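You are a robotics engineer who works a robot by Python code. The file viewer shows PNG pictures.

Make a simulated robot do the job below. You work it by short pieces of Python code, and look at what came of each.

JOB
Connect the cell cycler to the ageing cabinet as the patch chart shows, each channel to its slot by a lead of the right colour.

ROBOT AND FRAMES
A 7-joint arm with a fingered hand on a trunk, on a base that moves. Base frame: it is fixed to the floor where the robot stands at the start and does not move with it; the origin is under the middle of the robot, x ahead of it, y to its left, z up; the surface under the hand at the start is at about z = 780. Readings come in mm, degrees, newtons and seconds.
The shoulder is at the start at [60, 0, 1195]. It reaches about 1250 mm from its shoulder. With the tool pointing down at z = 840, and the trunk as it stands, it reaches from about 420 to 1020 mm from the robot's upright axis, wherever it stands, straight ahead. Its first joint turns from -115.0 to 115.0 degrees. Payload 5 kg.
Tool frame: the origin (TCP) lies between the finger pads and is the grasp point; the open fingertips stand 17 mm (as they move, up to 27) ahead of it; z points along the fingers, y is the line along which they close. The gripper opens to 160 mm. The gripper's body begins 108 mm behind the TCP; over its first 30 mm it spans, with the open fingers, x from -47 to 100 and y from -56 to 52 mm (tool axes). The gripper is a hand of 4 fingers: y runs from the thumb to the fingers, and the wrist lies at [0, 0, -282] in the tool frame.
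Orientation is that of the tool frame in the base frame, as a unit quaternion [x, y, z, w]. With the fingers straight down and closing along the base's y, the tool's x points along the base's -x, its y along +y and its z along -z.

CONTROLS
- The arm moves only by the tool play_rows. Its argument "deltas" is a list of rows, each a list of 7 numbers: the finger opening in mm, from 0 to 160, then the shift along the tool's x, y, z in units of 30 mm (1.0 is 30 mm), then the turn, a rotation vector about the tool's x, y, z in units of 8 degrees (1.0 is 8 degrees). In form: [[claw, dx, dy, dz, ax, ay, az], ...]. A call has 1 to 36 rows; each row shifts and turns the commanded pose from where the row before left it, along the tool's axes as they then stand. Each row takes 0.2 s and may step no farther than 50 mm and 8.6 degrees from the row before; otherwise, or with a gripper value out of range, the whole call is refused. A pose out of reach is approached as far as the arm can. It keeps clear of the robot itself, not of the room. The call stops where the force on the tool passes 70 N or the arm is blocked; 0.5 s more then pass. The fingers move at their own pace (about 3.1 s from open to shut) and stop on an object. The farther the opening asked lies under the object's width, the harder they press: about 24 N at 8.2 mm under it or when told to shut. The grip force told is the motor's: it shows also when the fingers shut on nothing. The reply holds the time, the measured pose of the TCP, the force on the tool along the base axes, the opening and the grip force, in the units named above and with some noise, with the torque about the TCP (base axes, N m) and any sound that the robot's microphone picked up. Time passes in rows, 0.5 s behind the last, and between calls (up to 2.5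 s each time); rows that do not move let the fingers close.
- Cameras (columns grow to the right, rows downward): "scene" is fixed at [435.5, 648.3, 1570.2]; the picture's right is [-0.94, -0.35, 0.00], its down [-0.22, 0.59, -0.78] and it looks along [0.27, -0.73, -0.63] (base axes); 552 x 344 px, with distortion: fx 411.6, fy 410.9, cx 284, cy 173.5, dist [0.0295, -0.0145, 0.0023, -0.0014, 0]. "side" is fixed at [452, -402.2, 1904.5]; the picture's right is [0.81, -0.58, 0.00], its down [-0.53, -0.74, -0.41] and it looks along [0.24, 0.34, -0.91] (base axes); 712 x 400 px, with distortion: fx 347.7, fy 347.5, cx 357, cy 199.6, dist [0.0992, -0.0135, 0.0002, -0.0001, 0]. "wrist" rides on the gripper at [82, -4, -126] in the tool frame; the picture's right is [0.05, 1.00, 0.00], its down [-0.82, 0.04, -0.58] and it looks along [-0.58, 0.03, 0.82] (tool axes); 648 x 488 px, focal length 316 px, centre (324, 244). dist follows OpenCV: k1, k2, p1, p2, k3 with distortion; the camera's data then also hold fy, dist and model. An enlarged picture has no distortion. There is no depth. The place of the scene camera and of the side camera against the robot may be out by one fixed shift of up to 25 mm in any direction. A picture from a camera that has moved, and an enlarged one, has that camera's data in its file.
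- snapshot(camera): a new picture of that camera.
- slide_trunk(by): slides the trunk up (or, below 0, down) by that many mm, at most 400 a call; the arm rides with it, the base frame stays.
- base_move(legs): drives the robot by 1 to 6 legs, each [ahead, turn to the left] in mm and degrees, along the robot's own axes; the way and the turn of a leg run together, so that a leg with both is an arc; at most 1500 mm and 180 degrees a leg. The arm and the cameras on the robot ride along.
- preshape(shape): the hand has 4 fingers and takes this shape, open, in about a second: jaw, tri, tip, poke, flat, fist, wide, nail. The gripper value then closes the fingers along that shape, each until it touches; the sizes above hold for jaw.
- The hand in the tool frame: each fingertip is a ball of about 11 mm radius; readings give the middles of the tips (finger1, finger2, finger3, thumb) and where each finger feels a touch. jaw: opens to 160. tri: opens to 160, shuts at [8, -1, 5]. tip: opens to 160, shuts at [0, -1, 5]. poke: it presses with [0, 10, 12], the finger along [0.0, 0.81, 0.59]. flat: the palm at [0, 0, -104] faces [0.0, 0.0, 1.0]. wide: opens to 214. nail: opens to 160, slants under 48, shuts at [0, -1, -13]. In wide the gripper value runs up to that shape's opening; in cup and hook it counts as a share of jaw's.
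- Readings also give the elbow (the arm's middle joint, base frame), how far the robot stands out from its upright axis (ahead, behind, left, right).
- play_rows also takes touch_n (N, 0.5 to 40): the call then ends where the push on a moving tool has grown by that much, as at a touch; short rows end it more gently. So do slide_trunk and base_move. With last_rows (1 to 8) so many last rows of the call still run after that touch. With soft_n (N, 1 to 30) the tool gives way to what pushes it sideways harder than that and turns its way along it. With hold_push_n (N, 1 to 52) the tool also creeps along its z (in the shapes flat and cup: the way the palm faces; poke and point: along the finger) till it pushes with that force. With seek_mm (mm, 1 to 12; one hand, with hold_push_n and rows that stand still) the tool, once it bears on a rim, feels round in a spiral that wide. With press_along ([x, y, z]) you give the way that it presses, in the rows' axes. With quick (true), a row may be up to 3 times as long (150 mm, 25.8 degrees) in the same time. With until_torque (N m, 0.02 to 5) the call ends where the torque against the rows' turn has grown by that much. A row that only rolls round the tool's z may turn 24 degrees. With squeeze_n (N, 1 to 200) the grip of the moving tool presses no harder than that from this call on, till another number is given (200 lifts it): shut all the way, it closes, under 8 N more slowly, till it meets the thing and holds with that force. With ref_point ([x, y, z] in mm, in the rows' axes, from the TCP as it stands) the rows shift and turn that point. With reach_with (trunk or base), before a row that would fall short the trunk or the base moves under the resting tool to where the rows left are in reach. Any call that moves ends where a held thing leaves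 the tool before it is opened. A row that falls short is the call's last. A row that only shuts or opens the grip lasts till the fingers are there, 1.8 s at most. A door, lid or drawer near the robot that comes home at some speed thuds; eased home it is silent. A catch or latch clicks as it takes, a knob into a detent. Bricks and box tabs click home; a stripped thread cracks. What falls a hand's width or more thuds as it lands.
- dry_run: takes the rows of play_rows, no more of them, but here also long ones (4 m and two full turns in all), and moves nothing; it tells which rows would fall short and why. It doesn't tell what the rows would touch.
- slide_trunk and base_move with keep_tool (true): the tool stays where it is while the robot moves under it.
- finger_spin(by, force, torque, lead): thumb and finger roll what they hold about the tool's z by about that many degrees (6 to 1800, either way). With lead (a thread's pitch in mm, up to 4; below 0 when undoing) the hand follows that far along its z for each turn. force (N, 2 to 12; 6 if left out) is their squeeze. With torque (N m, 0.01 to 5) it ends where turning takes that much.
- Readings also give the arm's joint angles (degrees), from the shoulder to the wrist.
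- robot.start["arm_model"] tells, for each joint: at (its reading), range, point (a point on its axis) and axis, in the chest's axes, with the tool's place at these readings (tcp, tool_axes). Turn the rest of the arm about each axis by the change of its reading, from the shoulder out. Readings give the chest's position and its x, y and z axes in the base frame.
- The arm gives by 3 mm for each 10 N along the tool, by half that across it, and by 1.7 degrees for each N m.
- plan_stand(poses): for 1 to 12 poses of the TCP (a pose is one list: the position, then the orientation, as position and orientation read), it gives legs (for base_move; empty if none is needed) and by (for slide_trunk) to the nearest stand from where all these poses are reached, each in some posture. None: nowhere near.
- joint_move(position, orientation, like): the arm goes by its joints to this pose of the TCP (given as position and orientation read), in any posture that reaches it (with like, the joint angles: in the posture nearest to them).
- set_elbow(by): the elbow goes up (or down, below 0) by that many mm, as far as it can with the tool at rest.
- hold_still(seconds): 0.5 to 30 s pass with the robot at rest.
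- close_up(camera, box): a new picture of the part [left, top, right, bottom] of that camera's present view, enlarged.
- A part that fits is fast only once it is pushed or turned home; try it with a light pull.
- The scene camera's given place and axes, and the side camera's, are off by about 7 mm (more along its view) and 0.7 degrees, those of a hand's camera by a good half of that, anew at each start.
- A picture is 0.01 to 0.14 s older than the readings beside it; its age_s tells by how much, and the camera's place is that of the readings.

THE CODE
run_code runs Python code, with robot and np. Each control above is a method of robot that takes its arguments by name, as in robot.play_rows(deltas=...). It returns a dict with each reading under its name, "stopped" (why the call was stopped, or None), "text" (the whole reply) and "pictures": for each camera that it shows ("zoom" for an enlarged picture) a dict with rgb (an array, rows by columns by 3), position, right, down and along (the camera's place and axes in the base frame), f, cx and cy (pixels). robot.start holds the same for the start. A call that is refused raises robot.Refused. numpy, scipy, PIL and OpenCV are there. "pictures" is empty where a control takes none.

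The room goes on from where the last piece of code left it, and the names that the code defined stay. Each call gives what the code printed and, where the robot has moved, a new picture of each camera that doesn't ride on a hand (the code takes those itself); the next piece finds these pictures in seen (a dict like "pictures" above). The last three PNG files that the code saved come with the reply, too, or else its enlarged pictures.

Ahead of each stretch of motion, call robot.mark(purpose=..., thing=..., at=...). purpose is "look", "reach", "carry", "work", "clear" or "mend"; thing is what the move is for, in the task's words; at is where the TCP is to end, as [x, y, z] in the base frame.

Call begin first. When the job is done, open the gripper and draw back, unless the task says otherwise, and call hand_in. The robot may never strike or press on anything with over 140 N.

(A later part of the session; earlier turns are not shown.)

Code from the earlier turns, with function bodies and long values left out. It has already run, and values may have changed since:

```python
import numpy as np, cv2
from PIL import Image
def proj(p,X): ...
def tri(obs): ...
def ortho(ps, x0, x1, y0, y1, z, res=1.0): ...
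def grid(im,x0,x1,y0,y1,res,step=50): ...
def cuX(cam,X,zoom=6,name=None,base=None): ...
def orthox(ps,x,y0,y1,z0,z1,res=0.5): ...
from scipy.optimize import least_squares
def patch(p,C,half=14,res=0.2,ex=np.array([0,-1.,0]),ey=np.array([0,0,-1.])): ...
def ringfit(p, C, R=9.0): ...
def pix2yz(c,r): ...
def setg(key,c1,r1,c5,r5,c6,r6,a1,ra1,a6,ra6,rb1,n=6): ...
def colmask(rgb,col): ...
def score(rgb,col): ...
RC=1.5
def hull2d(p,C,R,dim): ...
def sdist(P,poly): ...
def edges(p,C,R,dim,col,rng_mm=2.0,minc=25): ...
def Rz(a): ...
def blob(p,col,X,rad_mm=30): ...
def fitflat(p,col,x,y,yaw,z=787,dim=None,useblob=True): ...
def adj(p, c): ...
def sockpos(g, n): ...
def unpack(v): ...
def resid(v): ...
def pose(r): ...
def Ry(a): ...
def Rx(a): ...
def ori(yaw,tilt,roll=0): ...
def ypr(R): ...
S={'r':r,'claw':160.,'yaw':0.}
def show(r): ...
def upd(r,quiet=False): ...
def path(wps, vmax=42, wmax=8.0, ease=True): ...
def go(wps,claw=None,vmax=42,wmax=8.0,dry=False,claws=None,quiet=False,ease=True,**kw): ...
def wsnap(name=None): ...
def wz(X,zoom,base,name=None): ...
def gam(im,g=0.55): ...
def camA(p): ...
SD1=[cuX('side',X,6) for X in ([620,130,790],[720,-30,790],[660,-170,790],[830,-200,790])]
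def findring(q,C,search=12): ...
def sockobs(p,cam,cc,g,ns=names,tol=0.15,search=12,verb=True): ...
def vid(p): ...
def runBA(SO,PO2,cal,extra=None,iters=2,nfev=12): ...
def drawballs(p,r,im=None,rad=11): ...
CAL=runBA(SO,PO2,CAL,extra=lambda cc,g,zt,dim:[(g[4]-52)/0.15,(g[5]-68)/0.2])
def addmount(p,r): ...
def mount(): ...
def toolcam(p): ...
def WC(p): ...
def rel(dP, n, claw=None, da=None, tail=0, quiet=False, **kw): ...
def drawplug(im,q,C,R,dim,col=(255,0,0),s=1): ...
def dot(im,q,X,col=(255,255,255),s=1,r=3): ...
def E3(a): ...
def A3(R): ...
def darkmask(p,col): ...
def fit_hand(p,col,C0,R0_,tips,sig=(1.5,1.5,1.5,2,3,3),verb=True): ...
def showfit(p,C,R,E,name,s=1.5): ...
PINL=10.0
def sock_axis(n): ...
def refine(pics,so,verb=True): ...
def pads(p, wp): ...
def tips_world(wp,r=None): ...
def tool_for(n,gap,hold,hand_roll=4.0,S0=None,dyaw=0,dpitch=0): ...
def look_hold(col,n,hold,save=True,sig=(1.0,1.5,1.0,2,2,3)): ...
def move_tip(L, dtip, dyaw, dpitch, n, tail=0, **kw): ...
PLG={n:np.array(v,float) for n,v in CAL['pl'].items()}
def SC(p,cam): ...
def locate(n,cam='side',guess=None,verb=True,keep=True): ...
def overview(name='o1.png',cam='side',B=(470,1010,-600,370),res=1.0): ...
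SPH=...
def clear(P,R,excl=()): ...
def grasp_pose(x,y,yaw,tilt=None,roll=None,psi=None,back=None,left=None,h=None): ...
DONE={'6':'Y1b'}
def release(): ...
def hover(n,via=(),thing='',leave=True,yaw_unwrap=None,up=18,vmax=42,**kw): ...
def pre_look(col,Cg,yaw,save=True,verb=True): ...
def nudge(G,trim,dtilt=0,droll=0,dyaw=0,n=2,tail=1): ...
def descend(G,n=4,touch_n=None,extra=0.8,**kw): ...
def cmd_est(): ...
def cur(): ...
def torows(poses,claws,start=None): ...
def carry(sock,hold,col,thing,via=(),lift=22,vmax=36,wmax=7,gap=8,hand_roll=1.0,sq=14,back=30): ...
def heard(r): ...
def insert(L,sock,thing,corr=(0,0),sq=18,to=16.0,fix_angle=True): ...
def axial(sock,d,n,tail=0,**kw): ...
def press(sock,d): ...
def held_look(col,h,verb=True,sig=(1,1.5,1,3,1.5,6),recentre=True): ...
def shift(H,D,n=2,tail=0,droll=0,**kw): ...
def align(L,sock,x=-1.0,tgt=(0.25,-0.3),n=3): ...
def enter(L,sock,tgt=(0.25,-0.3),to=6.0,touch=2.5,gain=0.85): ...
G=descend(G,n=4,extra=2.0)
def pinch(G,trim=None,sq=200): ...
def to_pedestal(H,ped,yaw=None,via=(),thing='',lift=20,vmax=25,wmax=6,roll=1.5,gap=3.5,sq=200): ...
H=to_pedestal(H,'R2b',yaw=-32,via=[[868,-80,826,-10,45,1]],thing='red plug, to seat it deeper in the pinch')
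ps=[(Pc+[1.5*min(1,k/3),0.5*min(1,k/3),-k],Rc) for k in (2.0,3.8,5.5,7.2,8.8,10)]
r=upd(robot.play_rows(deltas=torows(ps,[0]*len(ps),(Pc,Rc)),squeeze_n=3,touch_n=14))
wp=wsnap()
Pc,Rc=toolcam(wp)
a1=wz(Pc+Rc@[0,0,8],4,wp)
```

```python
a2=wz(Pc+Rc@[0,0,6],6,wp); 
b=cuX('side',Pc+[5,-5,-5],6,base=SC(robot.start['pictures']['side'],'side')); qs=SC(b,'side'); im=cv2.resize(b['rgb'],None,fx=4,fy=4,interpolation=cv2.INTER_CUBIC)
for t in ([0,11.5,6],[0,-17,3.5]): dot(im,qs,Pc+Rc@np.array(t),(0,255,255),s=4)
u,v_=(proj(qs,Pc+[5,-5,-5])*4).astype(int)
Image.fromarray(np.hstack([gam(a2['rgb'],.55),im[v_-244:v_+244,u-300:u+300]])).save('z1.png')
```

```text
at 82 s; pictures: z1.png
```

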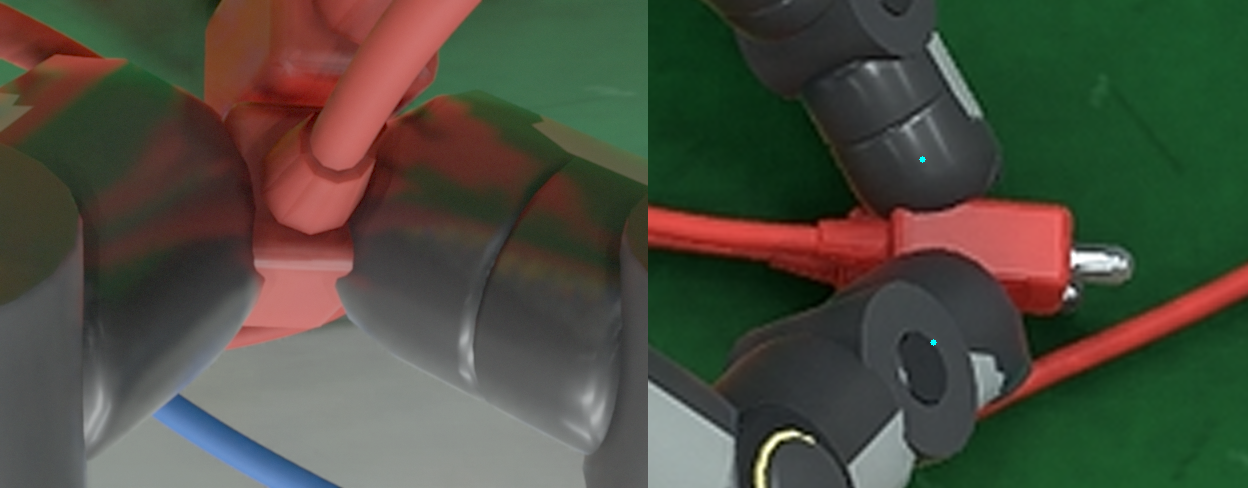

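```python
DIMW=CAL['dim']-0.15
HSPH=np.array([[0.1,12.0,5.7,11.6],[0.2,-17.0,3.8,13.3],[0,20,-5,11.6],[0,-25,-7,13.3],[0,31,-17,16],[0,-35,-21,18],[0,44,-33,13],[0,-48,-38,15],[0,-64,-57,21],[0,56,-50,18],[0,-55,-80,17],[0,-45,-100,20],[0,-15,-135,48],[0,15,-135,48],[-48,0,-170,22],[0,0,-190,45]],float)
def occluded(q,E,Pc,Rc,C,margin=0.3):
    bad=np.zeros(len(E),bool); dC=(C-q['position'])@q['along']
    for s in HSPH:
        X=Pc+Rc@s[:3]; z=(X-q['position'])@q['along']
        if z<20 or z>dC+14: continue
        if 'wrist'==q.get('cam') and s[2]<-30: continue
        bad|=np.linalg.norm(E-proj(q,X),axis=1)<(s[3]+margin)*q['f']/z
    return bad
def fit_joint(views,col,C0,R0_,Pc,Rc,sig=(1.5,1.5,1.5,2.5,2.5,4),rngs=(2.5,1.6,1.0,0.8)):
    v=np.zeros(6)
    def pr(v): return C0+R0_@v[:3], R0_@E3(v[3:])
    for rng in rngs:
        C,R=pr(v); Es=[]
        for q,dm,sg in views:
            E=edges(q,C,R,dm,col,rng,minc=18); Es.append(E[~occluded(q,E,Pc,Rc,C)] if len(E) else E)
        def res(v):
            C,R=pr(v); out=[]
            for (q,dm,sg),E in zip(views,Es):
                if not len(E): continue
                poly,r=hull2d(q,C,R,dm); d=(sdist(E,poly)-r)/(r/RC)/sg; out.append(d/(1+d*d)**0.35)
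            return np.concatenate(out+[v/np.array(sig)])
        f=least_squares(res,v); v=f.x
    C,R=pr(v); cov=np.linalg.inv(f.jac.T@f.jac); lever=CAL['dim'][0]/2+PINL
    Jy=np.array([0,1,0,lever*np.pi/180,0,0]); Jz=np.array([0,0,1,0,-lever*np.pi/180,0])
    return C,R,Es,v,(np.sqrt(Jy@cov@Jy),np.sqrt(Jz@cov@Jz))
def look_hold(col,n,hold,sig=(1.5,1.5,1.5,2.5,2.5,4),rngs=(2.5,1.6,1.0,0.8),use_side=True,wide_out=False):
    wp=wsnap(); Pc,Rc=toolcam(wp)
    a=wz(Pc+Rc@[0,0,7],4,wp); wide=wz(Pc+Rc@[0,0,9]+[25,0,10],1.25,wp)
    so=sockobs(wide,'wrist',CAL['cc'],CAL['g'],search=5,verb=False); refine([wp,a,wide],so,verb=False)
    Pc,Rc=toolcam(wp); C0=Pc+Rc@hold[0]; R0_=Rc@hold[1]; S0=sockpos(CAL['g'],n)
    b=cuX('side',S0+[-10,0,10],6,base=SC(robot.start['pictures']['side'],'side')); qs=SC(b,'side')
    ss=sockobs(b,'side',CAL['cc'],CAL['g'],search=3,verb=False,tol=0.2)
    if ss:
        dd=np.median([uv-proj(qs,sockpos(CAL['g'],m)) for _,m,_,uv in ss],0); qs['cx']+=dd[0]; qs['cy']+=dd[1]
    qa=WC(a); qa['cam']='wrist'; views=[(qa,DIMW,0.2)]+([(qs,CAL['dim'],0.45)] if use_side else [])
    C,Rp,Es,v,sd=fit_joint(views,col,C0,R0_,Pc,Rc,sig,rngs)
    tip=C+Rp[:,0]*(CAL['dim'][0]/2+PINL); d=Rp.T@(Pc+Rc@[0,-2,5]-C)
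    print('sockets',[o[1] for o in so],[o[1] for o in ss],'edges',[len(E) for E in Es],'fit',v)
    print('plug ypr',A3(Rp),'hand',ypr(Rc),'pinch vs plug',d,'TIP-SOCKET',tip-S0,'sd %.2f %.2f'%sd)
    im1=showfit(a,C,Rp,Es[0],None,s=1.2); dot(im1,qa,S0,(255,0,0),s=1.2)
    im=cv2.resize(b['rgb'],None,fx=4,fy=4,interpolation=cv2.INTER_CUBIC); drawplug(im,qs,C,Rp,CAL['dim'],col=(255,160,160),s=4); dot(im,qs,S0,(255,0,0),s=4)
    if use_side:
        for e in Es[1]: cv2.circle(im,tuple(np.round(e*4+1.5).astype(int).tolist()),2,(255,255,255),-1)
    u,v_=(proj(qs,tip-[8,0,0])*4).astype(int); u=min(max(u,200),im.shape[1]-200); v_=min(max(v_,200),im.shape[0]-200)
    Image.fromarray(np.hstack([im1[60:460,130:650],im[v_-200:v_+200,u-200:u+200]])).save('z1.png')
    if wide_out: Image.fromarray(wide['rgb']).save('z2.png')
    return dict(wp=wp,a=a,b=b,wide=wide,so=so,C=C,Rp=Rp,Pc=Pc,Rc=Rc,tip=tip,hold=(Rc.T@(C-Pc),Rc.T@Rp),col=col)
def deeper(hold,d): return (hold[0]+hold[1]@np.array([0,0,d]),hold[1])
HOLD=deeper(H['hold'],5.3); HOLD=(HOLD[0]-HOLD[1][:,0]*1.0,HOLD[1]@E3([1,0,-2]))
def carry(sock,hold,col,thing,via=(),lift=18,vmax=36,wmax=7,gap=6,hand_roll=1.0,back=26,dz=1.0,**kw):
    Pt,Rt=tool_for(sock,gap,hold,hand_roll=hand_roll); at=ypr(Rt); P,R,a=cur(); Pt=Pt+[0,0,dz]
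    wps=[[*(P+[0,0,lift]),*a]]+[list(v) for v in via]+[[*(Pt+[-back,0,2]),*at],[*Pt,*at]]
    txt,nr=go(wps,dry=True,vmax=vmax,wmax=wmax)
    if not txt.startswith('every row'): print(txt); return None
    print('rows',nr,'target',Pt,at)
    robot.mark(purpose='carry',thing=thing,at=[float(x) for x in Pt])
    r=go(wps,vmax=vmax,wmax=wmax,squeeze_n=200); print(r['fingertips'],r.get('touch'))
    if r['stopped']: return None
    return look_hold(col,sock,hold,**kw)
L=carry('10',HOLD,'R','red lead, plug for channel 10',via=[[828,-95,832,-12,45,1]],vmax=26,wmax=6,sig=(2,2,2,3,3,4))
```

```text
rows 11 target [889.43 -41.26 829.72] [ 8.38 43.91  1.  ]
t 85.1 P [889.2 -38.3 830. ] ypr [ 8.89 43.83  1.5 ] F [-0.4, 0.5, -0.7] M [0.01, -0.01, -0.02] w 3.8 g 10.7 stop None
[[29.6, 95.8, 3.7], [0.2, 9.9, 6.0], [-29.9, 93.7, 5.1], [0.0, -13.8, 2.8]] [None, [-0.4, 5.9, 5.1], None, [-0.3, -6.7, 3.3]]
sockets ['4', '5', '7', '8', 'B1'] ['4', '5', '7', '8', '9', '10', 'A1', 'A2', 'B1'] edges [9, 16] fit [-1.11  0.41  0.38 -0.61 -0.4  -1.72]
plug ypr [ 0.27 -0.25 -0.39] hand [ 8.87 43.84  1.44] pinch vs plug [-5.62 -0.17  1.99] TIP-SOCKET [-6.95  3.22  2.72] sd 0.65 0.31
at 85 s; pictures: scene, side, z1.png
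```

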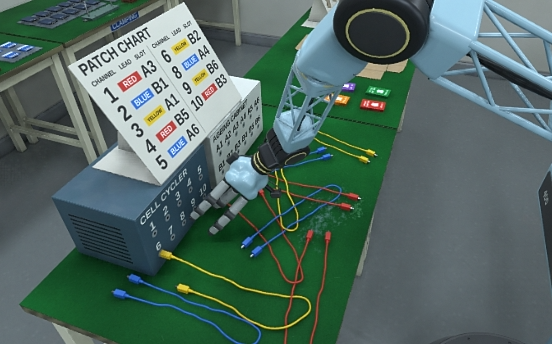

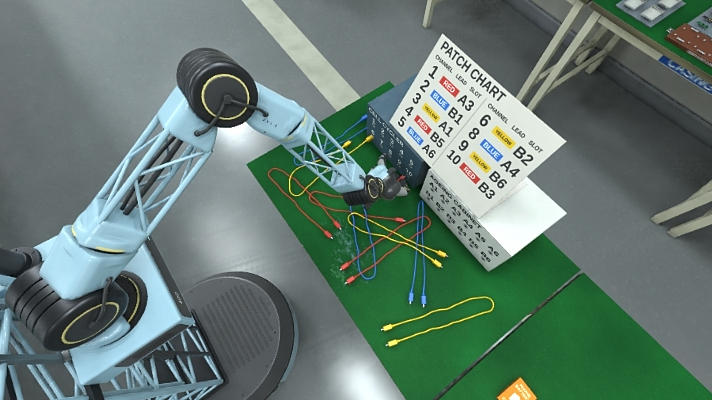

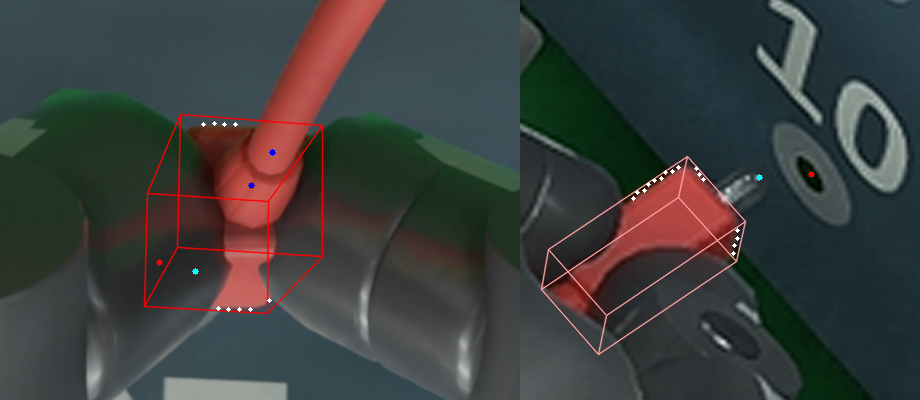

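```python
HOLD=L['hold']
robot.mark(purpose='work',thing='red plug into channel 10',at=[905,-42,828])
align(L,'10',x=-2.0,tgt=(0,0))
L=look_hold('R','10',HOLD)
```

```text
t 86.2 P [894.4 -42.9 828. ] ypr [ 8.89 43.93  1.49] F [-1.0, 0.5, 0.5] M [0.0, -0.01, 0.0] w 3.9 g 10.8 stop None
sockets ['4', '5', '8', 'B1'] ['4', '5', '7', '8', '9', '10', 'A1', 'A2', 'B1'] edges [9, 16] fit [ 0.09  0.05 -0.07 -0.27 -0.1  -1.15]
plug ypr [-0.03 -0.43 -1.51] hand [ 8.83 43.92  1.45] pinch vs plug [-5.7  -0.29  2.07] TIP-SOCKET [-1.73  0.09 -0.43] sd 0.59 0.31
at 86 s; pictures: scene, side, z1.png
```

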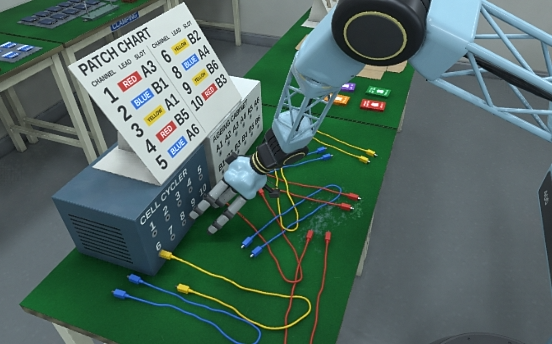

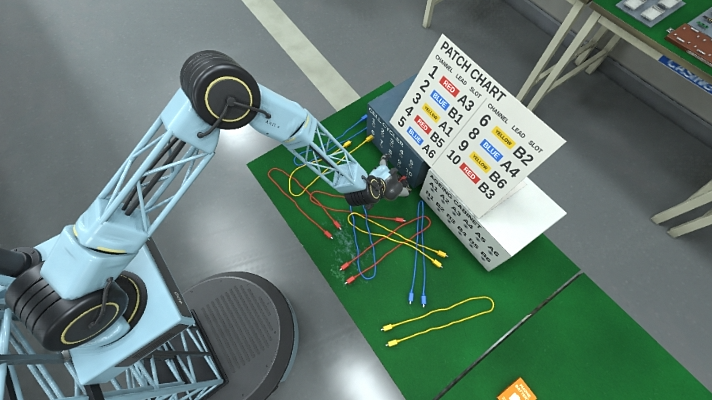

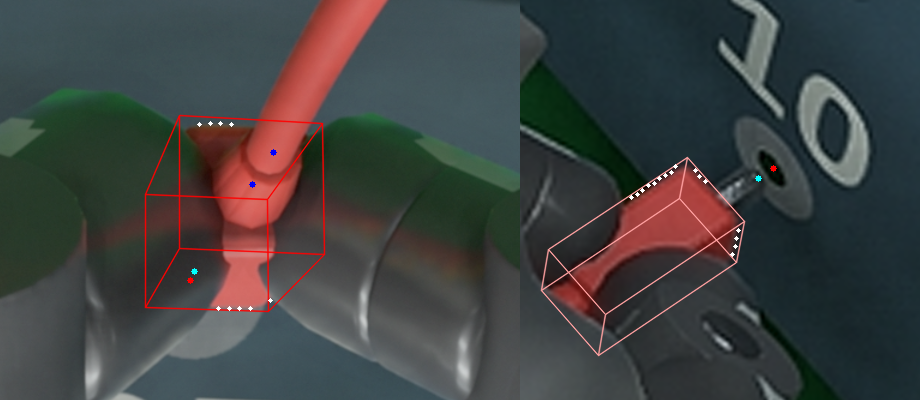

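```python
r=enter(L,'10',tgt=(0,0),to=4.0,touch=4.0,gain=0.6)
L2=look_hold('R','10',HOLD)
```

```text
t 87.9 P [901.2 -43.1 828.1] ypr [ 8.89 43.83  1.5 ] F [-1.9, 0.6, 0.3] M [-0.03, 0.05, -0.02] w 4.1 g 11.7 stop None
[] [None, [0.8, 5.1, 5.3], None, [0.7, -7.9, 3.8]]
sockets ['4', '5', '8'] ['4', '5', '7', '9', 'A1', 'A2', 'B1'] edges [10, 15] fit [-0.73 -0.35  0.03  1.12 -0.76 -1.7 ]
plug ypr [ 1.42 -0.98 -2.08] hand [ 8.89 43.81  1.45] pinch vs plug [-4.86  0.21  2.04] TIP-SOCKET [ 3.63 -0.74  0.63] sd 0.60 0.26
at 88 s; pictures: scene, side, z1.png
```

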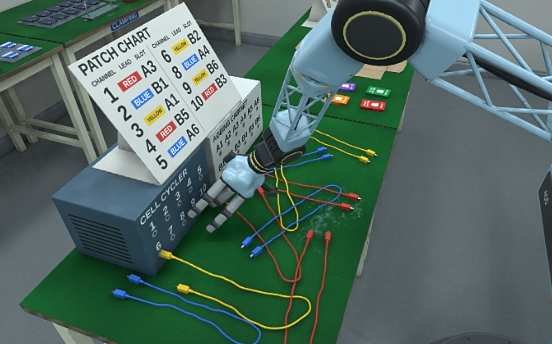

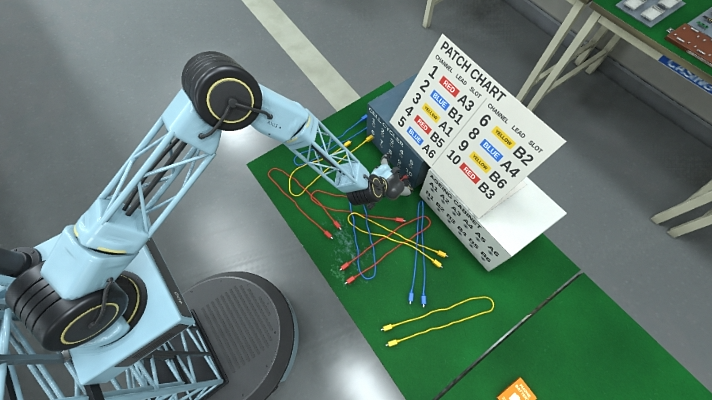

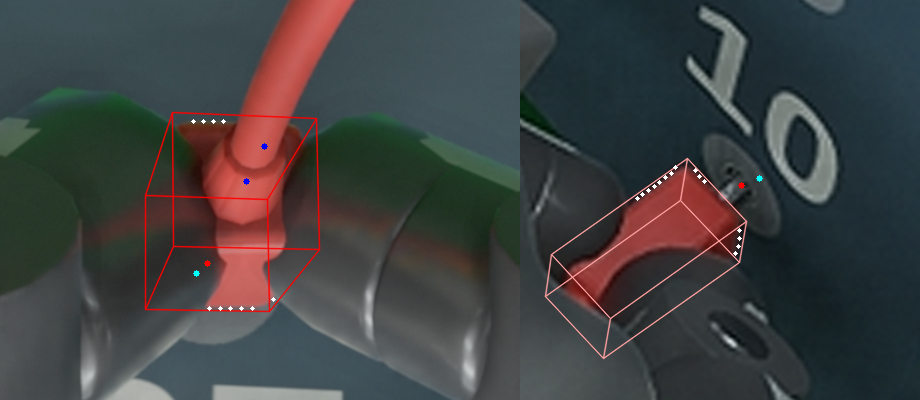

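```python
r=move_tip(L2,[10.5,0.6,-0.2],0,0,6,tail=1,touch_n=15); print(heard(r),r['fingertips'],r.get('touch'))
L3=look_hold('R','10',L2['hold'])
```

```text
t 89.4 P [906.6 -42.4 828.4] ypr [ 8.99 43.57  1.48] F [-11.5, 1.5, 0.0] M [0.03, 0.08, 0.03] w 4.4 g 24.2 stop None
['heard: snap'] [[30.2, 95.1, 4.9], [0.7, 11.1, 6.1], [-29.6, 93.4, 4.0], [-0.7, -12.8, 2.9]] [None, [-0.4, 6.2, 5.1], None, [-0.6, -6.1, 4.5]]
sockets ['4', '5', '8'] ['4', '5', '7', 'A1', 'A2', 'B1'] edges [8, 13] fit [-0.7   0.51  0.17  0.1   0.51 -1.01]
plug ypr [ 1.5  -0.37 -3.07] hand [ 8.89 43.72  1.48] pinch vs plug [-4.17 -0.32  1.83] TIP-SOCKET [ 9.53 -0.23  0.56] sd 0.65 0.33
at 89 s; pictures: scene, side, z1.png
```

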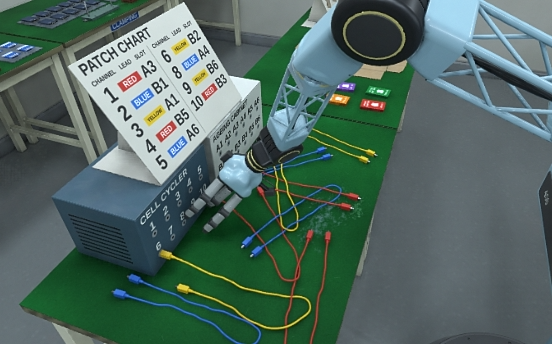

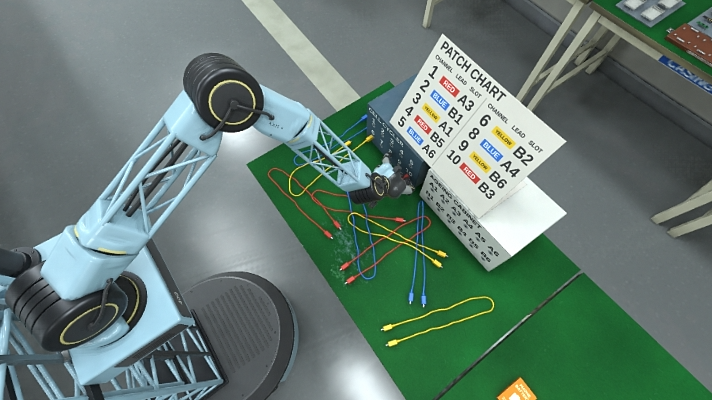

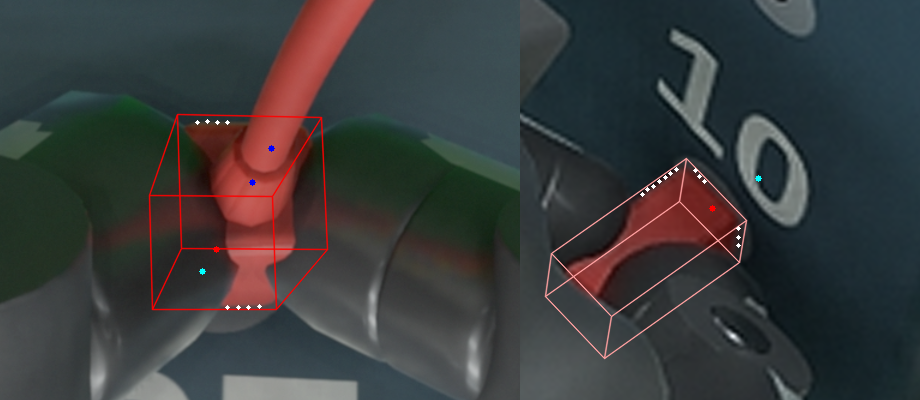

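```python
def fit_hand(p,col,C0,R0_,tips,sig=(1.5,1.5,1.5,2,3,3),verb=True):
    q=WC(p); dim=DIMW; v=np.zeros(6)
    def pr(v): return C0+R0_@v[:3], R0_@E3(v[3:])
    circ=[(proj(q,X),rad*q['f']/((X-q['position'])@q['along'])) for X,rad in tips]
    for rng in (3.0,2.0,1.2,1.0):
        C,R=pr(v); E=edges(q,C,R,dim,col,rng,minc=18)
        keep=np.ones(len(E),bool)
        for c,rad in circ: keep&=np.linalg.norm(E-c,axis=1)>rad
        E=E[keep]
        if not len(E): break
        def res(v):
            C,R=pr(v); poly,r=hull2d(q,C,R,dim); d=(sdist(E,poly)-r)/(r/RC)/0.25
            return np.concatenate([d/(1+d*d)**0.35,v/np.array(sig)])
        f=least_squares(res,v); v=f.x
    C,R=pr(v); return C,R,E
def pull(sock,target=3.0):
    F=-S['r'].get('mean force',S['r']['ft_force'])[0]
    r=axial(sock,-(F+target)/2.05,3,tail=2); return r['mean force'][0]
f=pull('10'); print('pull',f)
L4=look_hold('R','10',L3['hold'])
```

```text
t 90.9 P [905.7 -42.2 827.1] ypr [ 8.84 43.92  1.38] F [3.3, 1.3, 1.6] M [0.0, -0.08, -0.05] w 4.2 g 24.0 stop None
[] [3.65, 0.78, 1.37] [None, [0.2, 5.6, 4.7], None, [-0.2, -8.6, 4.1]]
pull 3.65
sockets ['4', '5', '8'] ['4', '5', '7', '9', 'A1', 'A2', 'B1'] edges [9, 16] fit [ 0.92 -0.46  0.17 -0.24 -1.56  0.43]
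plug ypr [ 1.31 -2.19 -2.64] hand [ 8.87 43.97  1.45] pinch vs plug [-5.04  0.14  1.8 ] TIP-SOCKET [ 9.21 -0.32  0.67] sd 0.58 0.29
at 91 s; pictures: scene, side, z1.png
```

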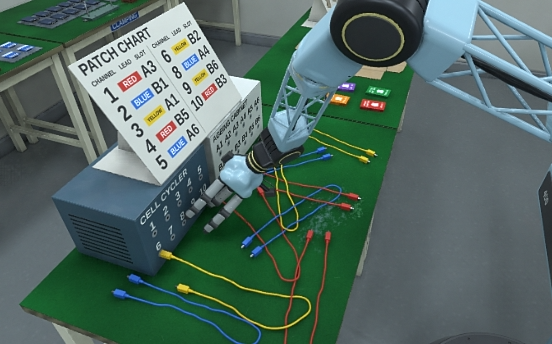

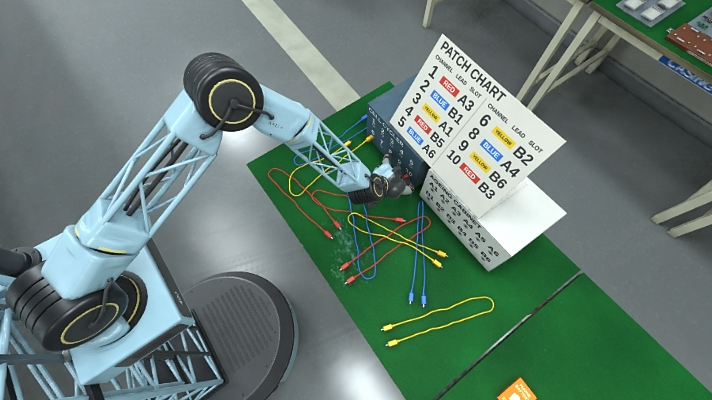

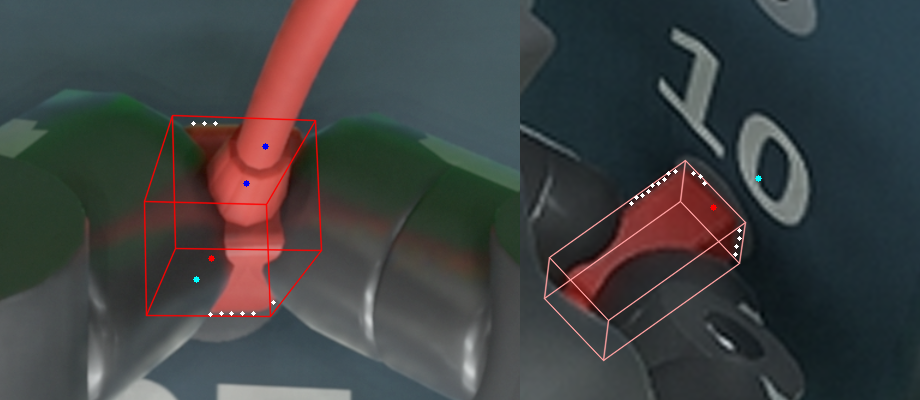

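```python
DONE['10']='R2a'; del PLG['R2a']
def clear(P,R,excl=(),sph=None):
    sp=SPH if sph is None else sph
    X=P+sp[:,:3]@R.T; out=[]
    def box(c,Rb,h,nm):
        Xl=(X-c)@Rb; d=np.linalg.norm(Xl-np.clip(Xl,-h,h),axis=1)-sp[:,3]; out.append((round(float(d.min()),1),nm,int(d.argmin())))
    box(np.array([1028.2,60.5,872.5]),np.eye(3),np.array([100,143.5,92.5]),'cycler'); box(np.array([1030,-284,872.5]),np.eye(3),np.array([100,170,92.5]),'cabinet')
    for n,v in PLG.items():
        if n not in excl: box(np.array([v[0],v[1],CAL['zt']+6.35]),Rz(v[2]),np.array([13.2,6.8,6.35]),n)
    for s in DONE:
        if s not in excl:
            box(sockpos(CAL['g'],s)-[13.5,0,0],np.eye(3),np.array([13.5,6.8,6.5]),s); box(sockpos(CAL['g'],s)-[32,0,0],np.eye(3),np.array([5,3.3,3.3]),s)
    return sorted(out)[:3]
TILT,ROLL,PSI,BACK,LEFT,HB=45.,-0.7,6.,6.8,2.3,14.7
def hover(n,via=(),thing='',leave=True,yaw_unwrap=None,up=16,vmax=42,claw=21,**kw):
    Pg,ag=grasp_pose(*PLG[n],**kw); P,R,a=cur()
    if yaw_unwrap is not None: ag[0]+=yaw_unwrap
    f=Rz(ag[0])[:,0]; Ph=Pg+[0,0,up]-2*f
    wps=([[*(P+[-30,0,28]),*a]] if leave else [])+[list(v) for v in via]+[[*(Ph+[0,0,22]-10*f),*ag],[*Ph,*ag]]
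    txt,nr=go(wps,dry=True,vmax=vmax)
    if not txt.startswith('every row'): print(txt); return None
    cl=min(clear(p_,R_,[n])[0] for p_,R_ in path(wps,vmax)[2:]); print('rows',nr,'least clearance',cl,'at grasp',clear(Pg,ori(*ag),[n]))
    robot.mark(purpose='reach',thing=thing,at=[float(x) for x in Pg])
    r=go(wps,claw=claw,vmax=vmax)
    G=pre_look(n[0],[PLG[n][0],PLG[n][1],CAL['zt']+5.5],PLG[n][2]); G['kw']=kw; G['n']=n
    return G
locate('R2b'); release()
G=hover('R2b',via=[[825,-100,872,-18,45,0]],thing='red lead, plug for slot B3',vmax=32)
```

```text
R2b side [ 810.56 -149.65  -45.34] moved [ 0.07 -0.    0.23] n 56 res 0.1
t 92.8 P [905.8 -42.2 826.9] ypr [ 8.85 43.82  1.39] F [0.2, -0.6, -0.7] M [0.01, -0.03, 0.01] w 20.3 g 0.0 stop None
rows 11 least clearance (7.9, '10', 7) at grasp [(-5.3, '10', 7), (-1.9, '10', 7), (20.1, 'cycler', 9)]
t 95.5 P [ 801.6 -138.   815. ] ypr [-39.36  45.18  -0.61] F [-1.1, -0.8, 0.6] M [-0.04, 0.0, 0.01] w 20.1 g 0.0 stop None
pinch vs plug centre (along, left, up) [-9.58  0.2  23.64] ball height 30.0 psi 5.9 tilt, roll [45.2  -0.58] n 38 C [ 810.51 -148.53  786.13]
at 95 s; pictures: scene, side, z1.png
```

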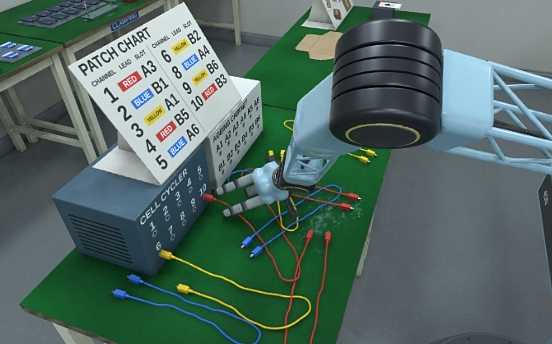

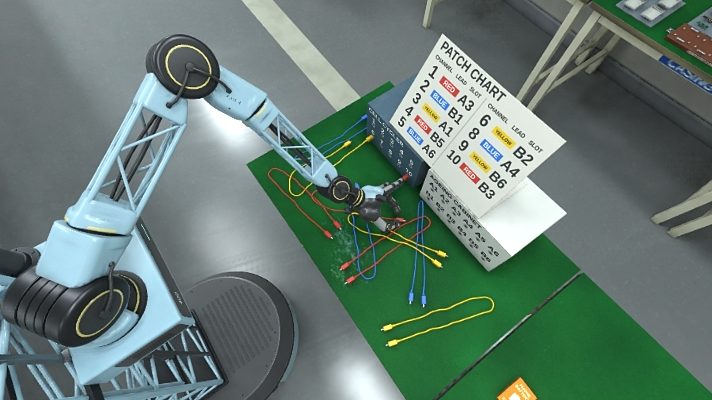

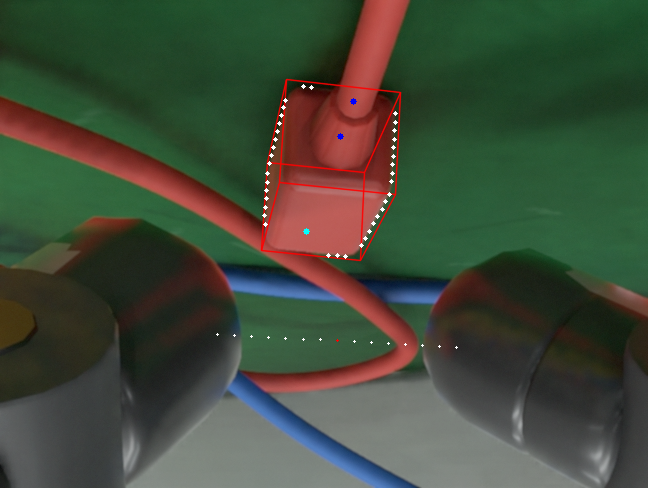

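```python
for ps_ in (-2,0,9,11,12,13,14):
    Pg,ag=grasp_pose(*PLG['R2b'],psi=ps_); print(ps_,clear(Pg,ori(*ag),['R2b']))
G['kw']={'psi':13,'back':5.8}
G=descend(G,n=4,extra=2.0)
```

```text
-2 [(3.2, '10', 7), (7.2, '10', 7), (7.5, 'cycler', 9)]
0 [(-0.1, '10', 7), (3.7, '10', 7), (10.5, 'cycler', 9)]
9 [(-6.1, '10', 7), (0.6, '10', 9), (25.3, 'cycler', 9)]
11 [(-3.1, '10', 7), (3.3, '10', 9), (28.9, 'cycler', 9)]
12 [(-1.4, '10', 7), (5.0, '10', 9), (30.8, 'cycler', 9)]
13 [(0.2, '10', 7), (6.9, '10', 9), (32.7, 'cycler', 9)]
14 [(2.0, '10', 7), (9.0, '10', 9), (34.6, 'cycler', 9)]
t 96.8 P [ 806.2 -139.8  798.5] ypr [-32.7   44.87  -0.07] F [-1.6, -0.8, 2.8] M [0.26, -0.1, 0.09] w 19.8 g 0.1 stop None
shift [  3.88  -1.49 -17.24] touch [[36.8, 126.1, -9.0], None, None, None]
pinch vs plug centre (along, left, up) [-5.43  2.6   8.95] ball height 15.3 psi 12.1 tilt, roll [44.76 -0.19] n 38 C [ 810.61 -148.64  785.44]
at 97 s; pictures: scene, side, z1.png
```

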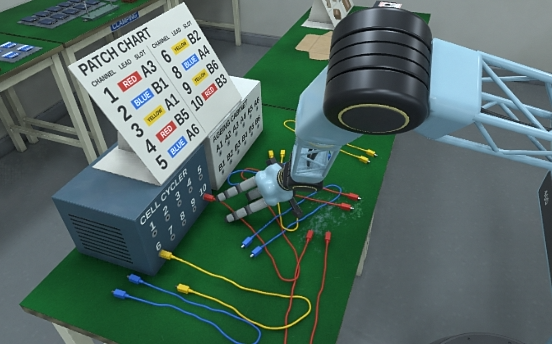

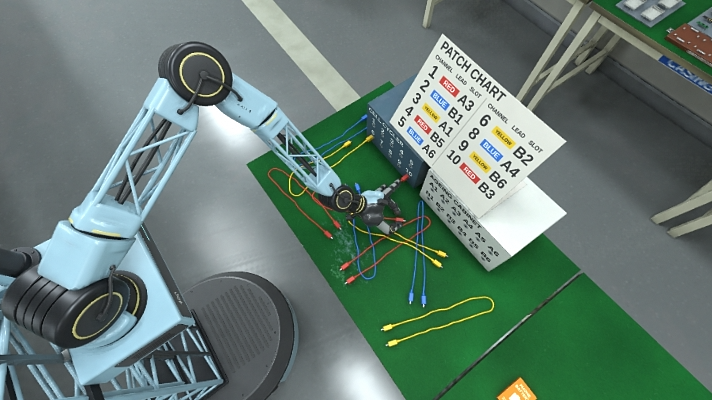

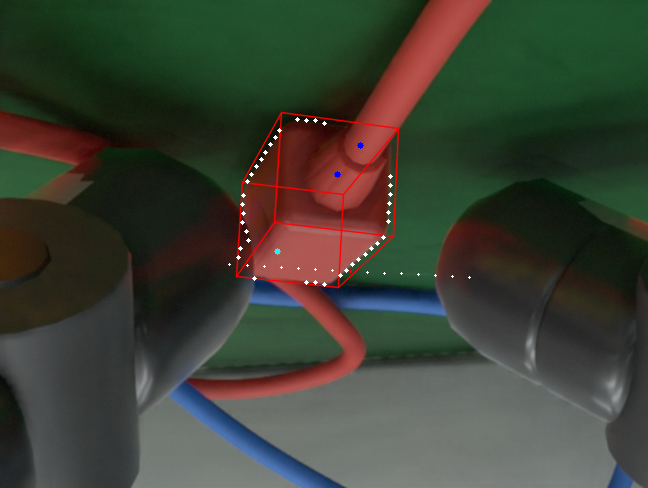

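```python
def trace(p,col,pts,half=6,cam='side'):
    # refine points on a cord lying on the mat; pts: (x,y,heading)
    q=SC(p,cam) if cam!='wrist' else WC(p); s=score(p['rgb'],col); out=[]
    for x,y,hd in pts:
        n_=Rz(hd)[:,1]; t=np.arange(-half,half+.01,0.1); X=np.array([x,y,CAL['zt']+2])+t[:,None]*n_
        uv=proj(q,X).astype(np.float32); g_=cv2.remap(s,uv[None,:,0],uv[None,:,1],cv2.INTER_LINEAR)[0]
        wv=np.clip(g_-(g_.max()+g_.min())/2,0,None); c=(wv*t).sum()/wv.sum()
        out.append((*(np.array([x,y])+c*n_[:2]),round(float((wv>0).sum()*0.1),1),round(float(g_.max()-g_.min()))))
    return np.array(out)
print(trace(SD1[3],'R',[(x,-171,0) for x in (790,800,810,820,830,840,850)]))
H=pinch(G,trim=[-0.8,0,-1.2])
b=cuX('side',[820,-170,783],6,base=SC(robot.start['pictures']['side'],'side')); print(trace(b,'R',[(x,-171,0) for x in (830,840,850)]))
Image.fromarray(grid(ortho([SC(b,'side')],740,920,-260,-60,783,0.33),740,920,-260,-60,0.33,20)).save('z2.png')
```

```text
[[ 790.   -168.08    4.1   198.  ]
 [ 800.   -168.2     4.2   201.  ]
 [ 810.   -169.35    4.3   190.  ]
 [ 820.   -171.23    4.2   185.  ]
 [ 830.   -173.37    4.3   189.  ]
 [ 840.   -175.27    3.8   189.  ]
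 [ 850.   -176.15    2.3   188.  ]]
t 98.3 P [ 805.9 -138.   799.3] ypr [-32.36  44.69   0.38] F [1.4, 1.1, 5.0] M [0.57, -0.19, -0.06] w 6.8 g 23.9 stop None
[[29.6, 123.8, -14.2], [0.9, 12.4, 6.2], [-29.9, 107.8, -0.4], [-1.0, -16.7, 3.6]] [[36.2, 123.9, -8.8], [1.6, 5.2, 5.7], None, [1.1, -7.2, 6.8]]
held: pinch vs plug [-5.56  1.03  8.56] plug ypr [-40.1   -1.08   4.06] psi 7.7 edge offsets thumb/finger 2.64 1.78 n 21
[[ 830.   -173.26    4.3   181.  ]
 [ 840.   -175.14    4.    177.  ]
 [ 850.   -176.07    2.4   177.  ]]
at 98 s; pictures: scene, side, z1.png, z2.png
```

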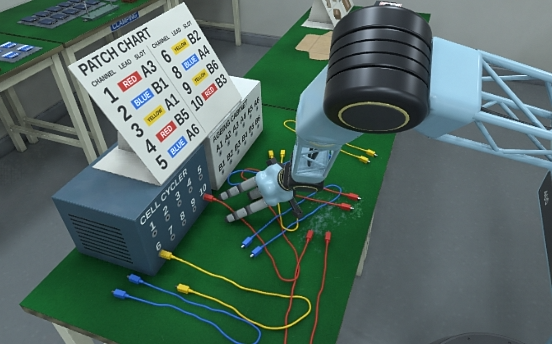

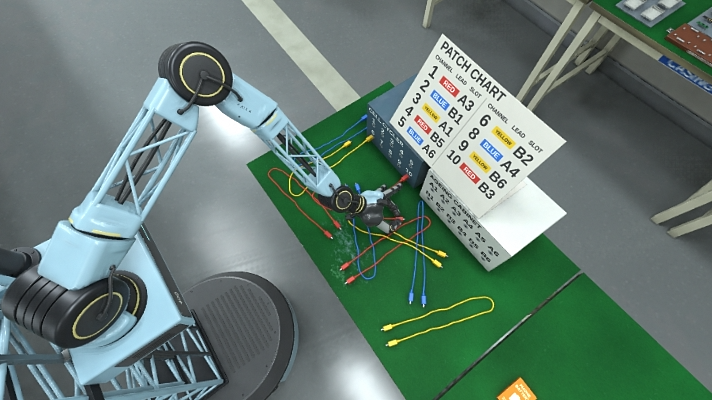

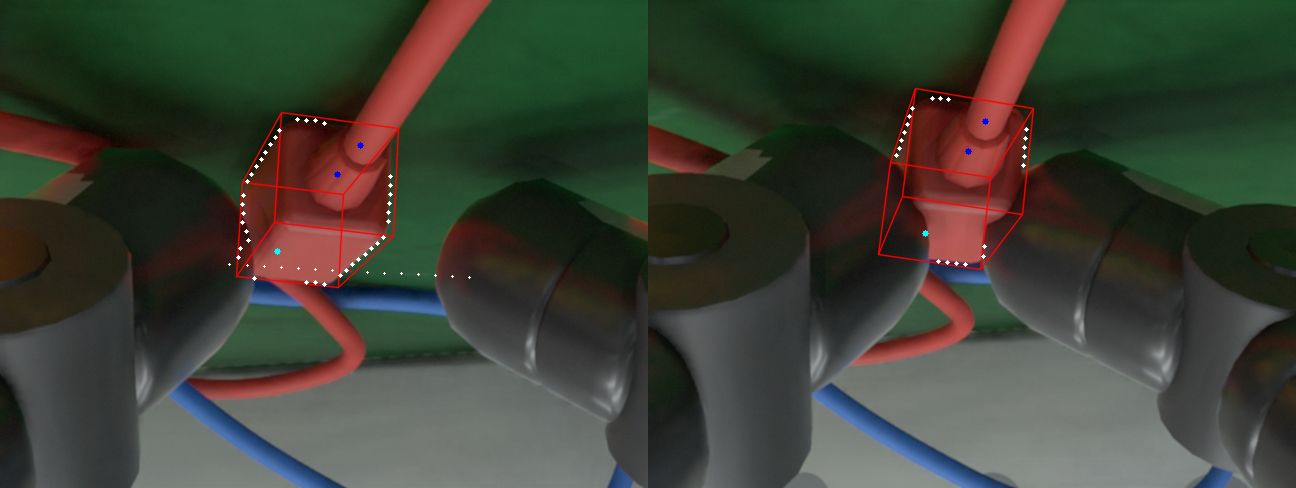

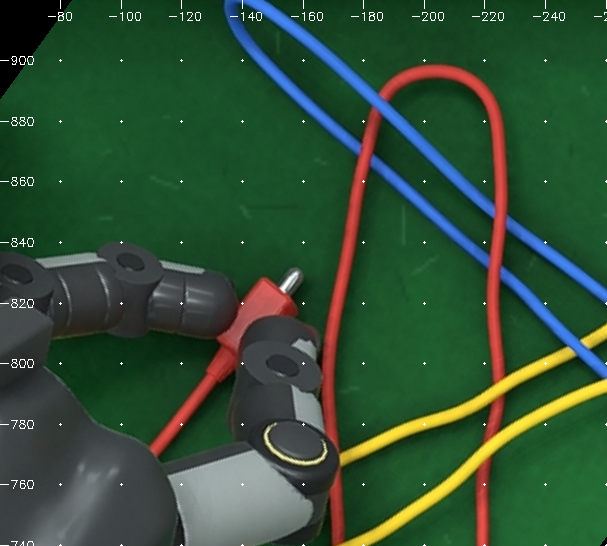

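```python
def to_spot(H,xy,yaw,hgt,via=(),thing='',lift=11,vmax=20,wmax=6,roll=1.5,gap=3.0,tilt=45):
    P,R,a=cur(); Rt=ori(yaw,tilt,roll)
    c=H['hold'][0]+H['hold'][1][:,0]*(-5.5); Pt=np.array([xy[0],xy[1],0.])-Rt@c; Pt[2]=799.0+hgt+gap
    wps=[[*(P+[0,0,lift+1.5]),*a]]+[list(x) for x in via]+[[*(Pt+[0,0,5]),yaw,tilt,roll],[*Pt,yaw,tilt,roll]]
    txt,nr=go(wps,dry=True,vmax=vmax,wmax=wmax)
    if not txt.startswith('every row'): print(txt); return None
    robot.mark(purpose='carry',thing=thing,at=[float(x) for x in Pt])
    r=go(wps,vmax=vmax,wmax=wmax,squeeze_n=200); print(nr,Pt,r['fingertips'],r.get('touch'))
    if r['stopped']: return None
    H2=held_look(H['col'],H['hold'],recentre=False,sig=(0.7,0.7,0.7,1.5,1,2))
    H2['pt']=H2['C']+H2['Rp'][:,0]*(-5.5); H2['xy']=np.array(xy,float); print('pinch point',H2['pt'],'error',H2['pt'][:2]-xy)
    return H2
def seat(H,down,thing='',sq=3,corr=None):
    Pc,Rc=H['Pc'],H['Rc']; e=(H['xy']-H['pt'][:2]) if corr is None else np.array(corr,float)
    robot.mark(purpose='work',thing=thing,at=[float(x) for x in Pc+[e[0],e[1],-down]])
    n=max(int(np.ceil(down/2.2)),3); ps=[(Pc+[*(e*min(1,(i+1)/1.5)),-down*(i+1)/n],Rc) for i in range(n)]
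    r=upd(robot.play_rows(deltas=torows(ps,[0]*len(ps),(Pc,Rc)),squeeze_n=sq,touch_n=14)); print(r['fingertips'],r.get('touch'))
    wp=wsnap(); Pc,Rc=toolcam(wp); a1=wz(Pc+Rc@[0,0,8],4,wp)
    Image.fromarray(np.hstack([H['raw'],gam(a1['rgb'],.7)])).save('z1.png'); return dict(wp=wp,a=a1,Pc=Pc,Rc=Rc)
H1=to_spot(H,(825,-172.3),-15,4,thing='red plug, to seat it deeper in the pinch')
```

```text
t 100.0 P [ 822.  -171.5  806.9] ypr [-15.41  45.07   2.17] F [2.1, 1.9, 3.7] M [0.52, -0.07, -0.13] w 6.1 g 24.2 stop None
6 [ 821.76 -169.99  806.  ] [[29.9, 102.8, 0.3], [0.9, 12.4, 6.2], [-30.5, 95.8, 4.7], [-1.0, -16.7, 3.6]] [[37.7, 104.5, 6.3], [2.0, 4.8, 7.2], None, [1.4, -7.9, 7.2]]
held: pinch vs plug [-5.41  1.66  8.88] plug ypr [-23.14  -1.74   7.  ] psi 7.8 edge offsets thumb/finger 3.09 1.97 n 20
pinch point [ 824.65 -174.07  793.14] error [-0.35 -1.77]
at 100 s; pictures: scene, side, 381_zoom.png
```

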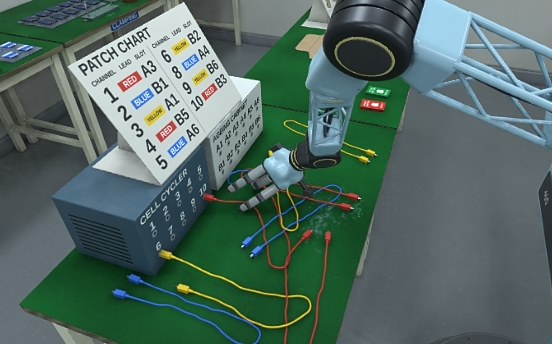

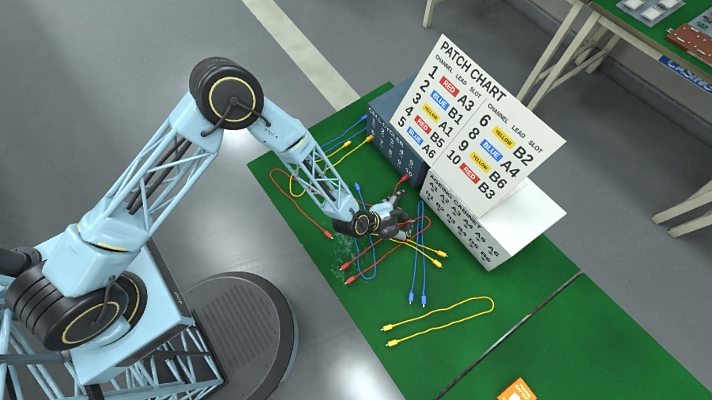

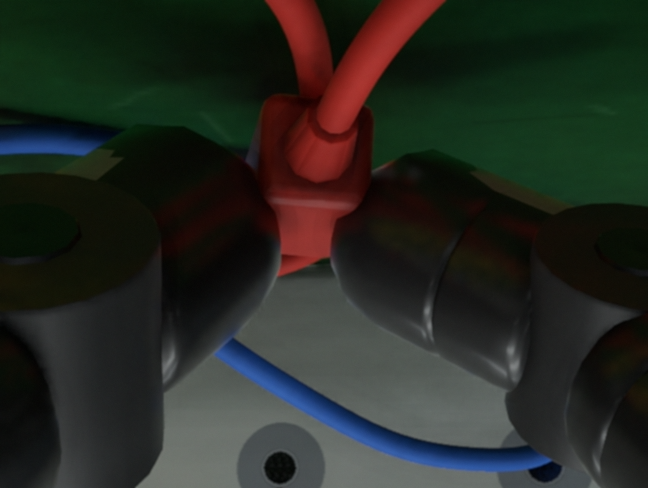

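```python
Q=seat(H1,9.5,thing='red plug, seat it deeper in the pinch',corr=(0,0.3))
```

```text
t 102.7 P [ 821.4 -174.3  802.3] ypr [-15.87  45.18   3.51] F [-0.5, -1.6, 2.6] M [-0.01, 0.01, -0.03] w 4.8 g 2.6 stop stopped in row 5: the force on the tool changed by as much as was asked; the commanded pose now lies on the row's line, as far along as the tool got
[[29.7, 109.0, -2.8], [0.9, 14.3, 7.8], [-30.6, 109.7, -3.2], [0.1, -16.8, 5.7]] [None, [3.3, 6.0, 7.5], None, [1.2, -8.5, 7.9]]
at 103 s; pictures: scene, side, z1.png
```

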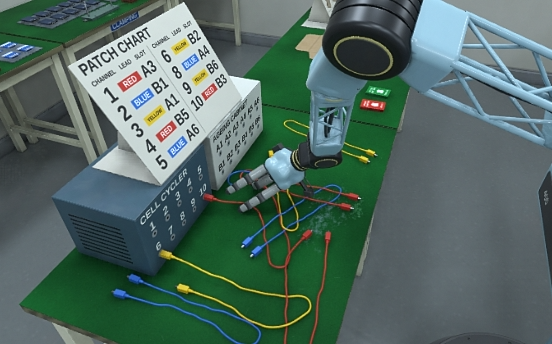

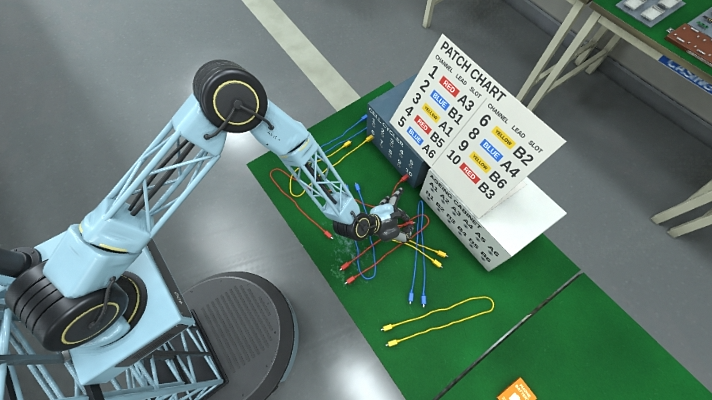

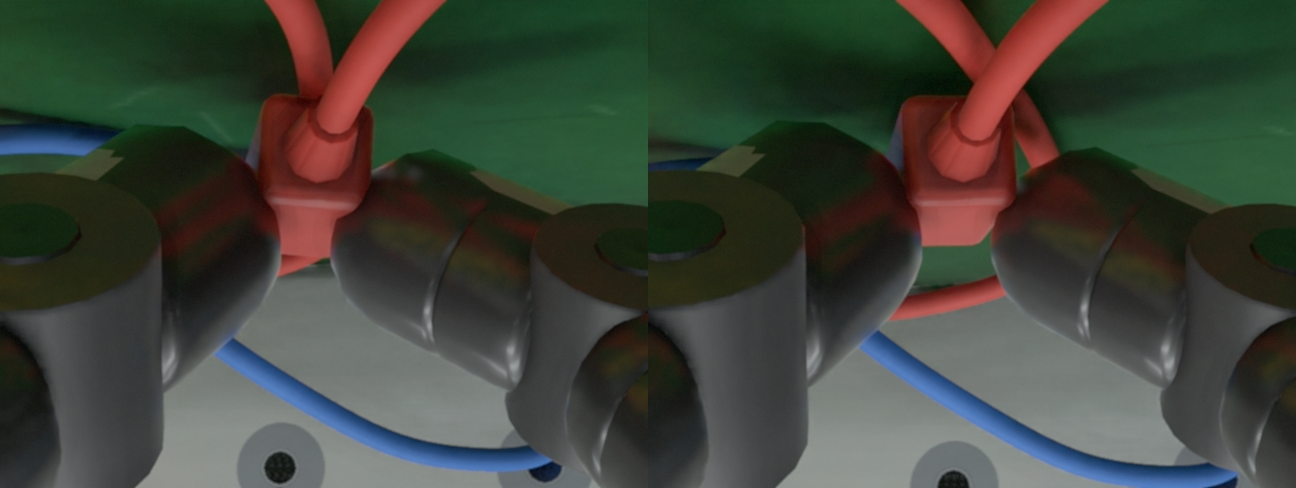

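```python
H1=held_look('R',H1['hold'],recentre=False,sig=(1,1,1,2,3,4))
locate('Y2b'); locate('Y2a')
H2=to_spot(H1,PLG['Y2b'][:2],-46,12.7,via=[[815,-255,824,-30,45,2]],thing='red plug, to seat it deeper in the pinch',lift=17,vmax=26,roll=1.0)
wp=wsnap(); v=PLG['Y2b']; b=wz(H2['C']+[0,0,-8],3,wp); im=gam(b['rgb'],.7).copy(); drawplug(im,WC(b),np.array([v[0],v[1],786.0]),Rz(v[2]),CAL['dim'],col=(255,255,255))
Image.fromarray(np.hstack([H2['im'],im])).save('z1.png')
```

```text
held: pinch vs plug [-5.96  0.92  9.58] plug ypr [-22.77   2.34   4.01] psi 7.0 edge offsets thumb/finger 3.29 3.16 n 17
Y2b side [ 815.38 -339.73  -76.08] moved [ 0.12 -0.21  0.39] n 58 res 0.29
Y2a side [ 848.64 -324.38  -60.89] moved [ 0.05 -0.02 -0.14] n 58 res 0.26
t 104.4 P [ 820.4 -183.7  820.5] ypr [-17.78  45.22   3.44] F [-0.7, -0.2, -0.4] M [-0.02, 0.02, 0.01] w 0.0 g 0.1 stop stopped in row 4: the held thing left the tool; the commanded pose is now the measured one
9 [ 814.22 -335.93  814.7 ] [[30.4, 124.1, -14.4], [-0.1, 7.7, 7.7], [-29.6, 123.8, -14.0], [0.4, -12.9, 5.2]] None
Traceback (most recent call last):
  File "code75", line 5, in <module>
    wp=wsnap(); v=PLG['Y2b']; b=wz(H2['C']+[0,0,-8],3,wp); im=gam(b['rgb'],.7).copy(); drawplug(im,WC(b),np.array([v[0],v[1],786.0]),Rz(v[2]),CAL['dim'],col=(255,255,255))
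                                   ~~^^^^^
TypeError: 'NoneType' object is not subscriptable
at 105 s; pictures: scene, side, 388_zoom.png, 389_zoom.png, 390_zoom.png
```

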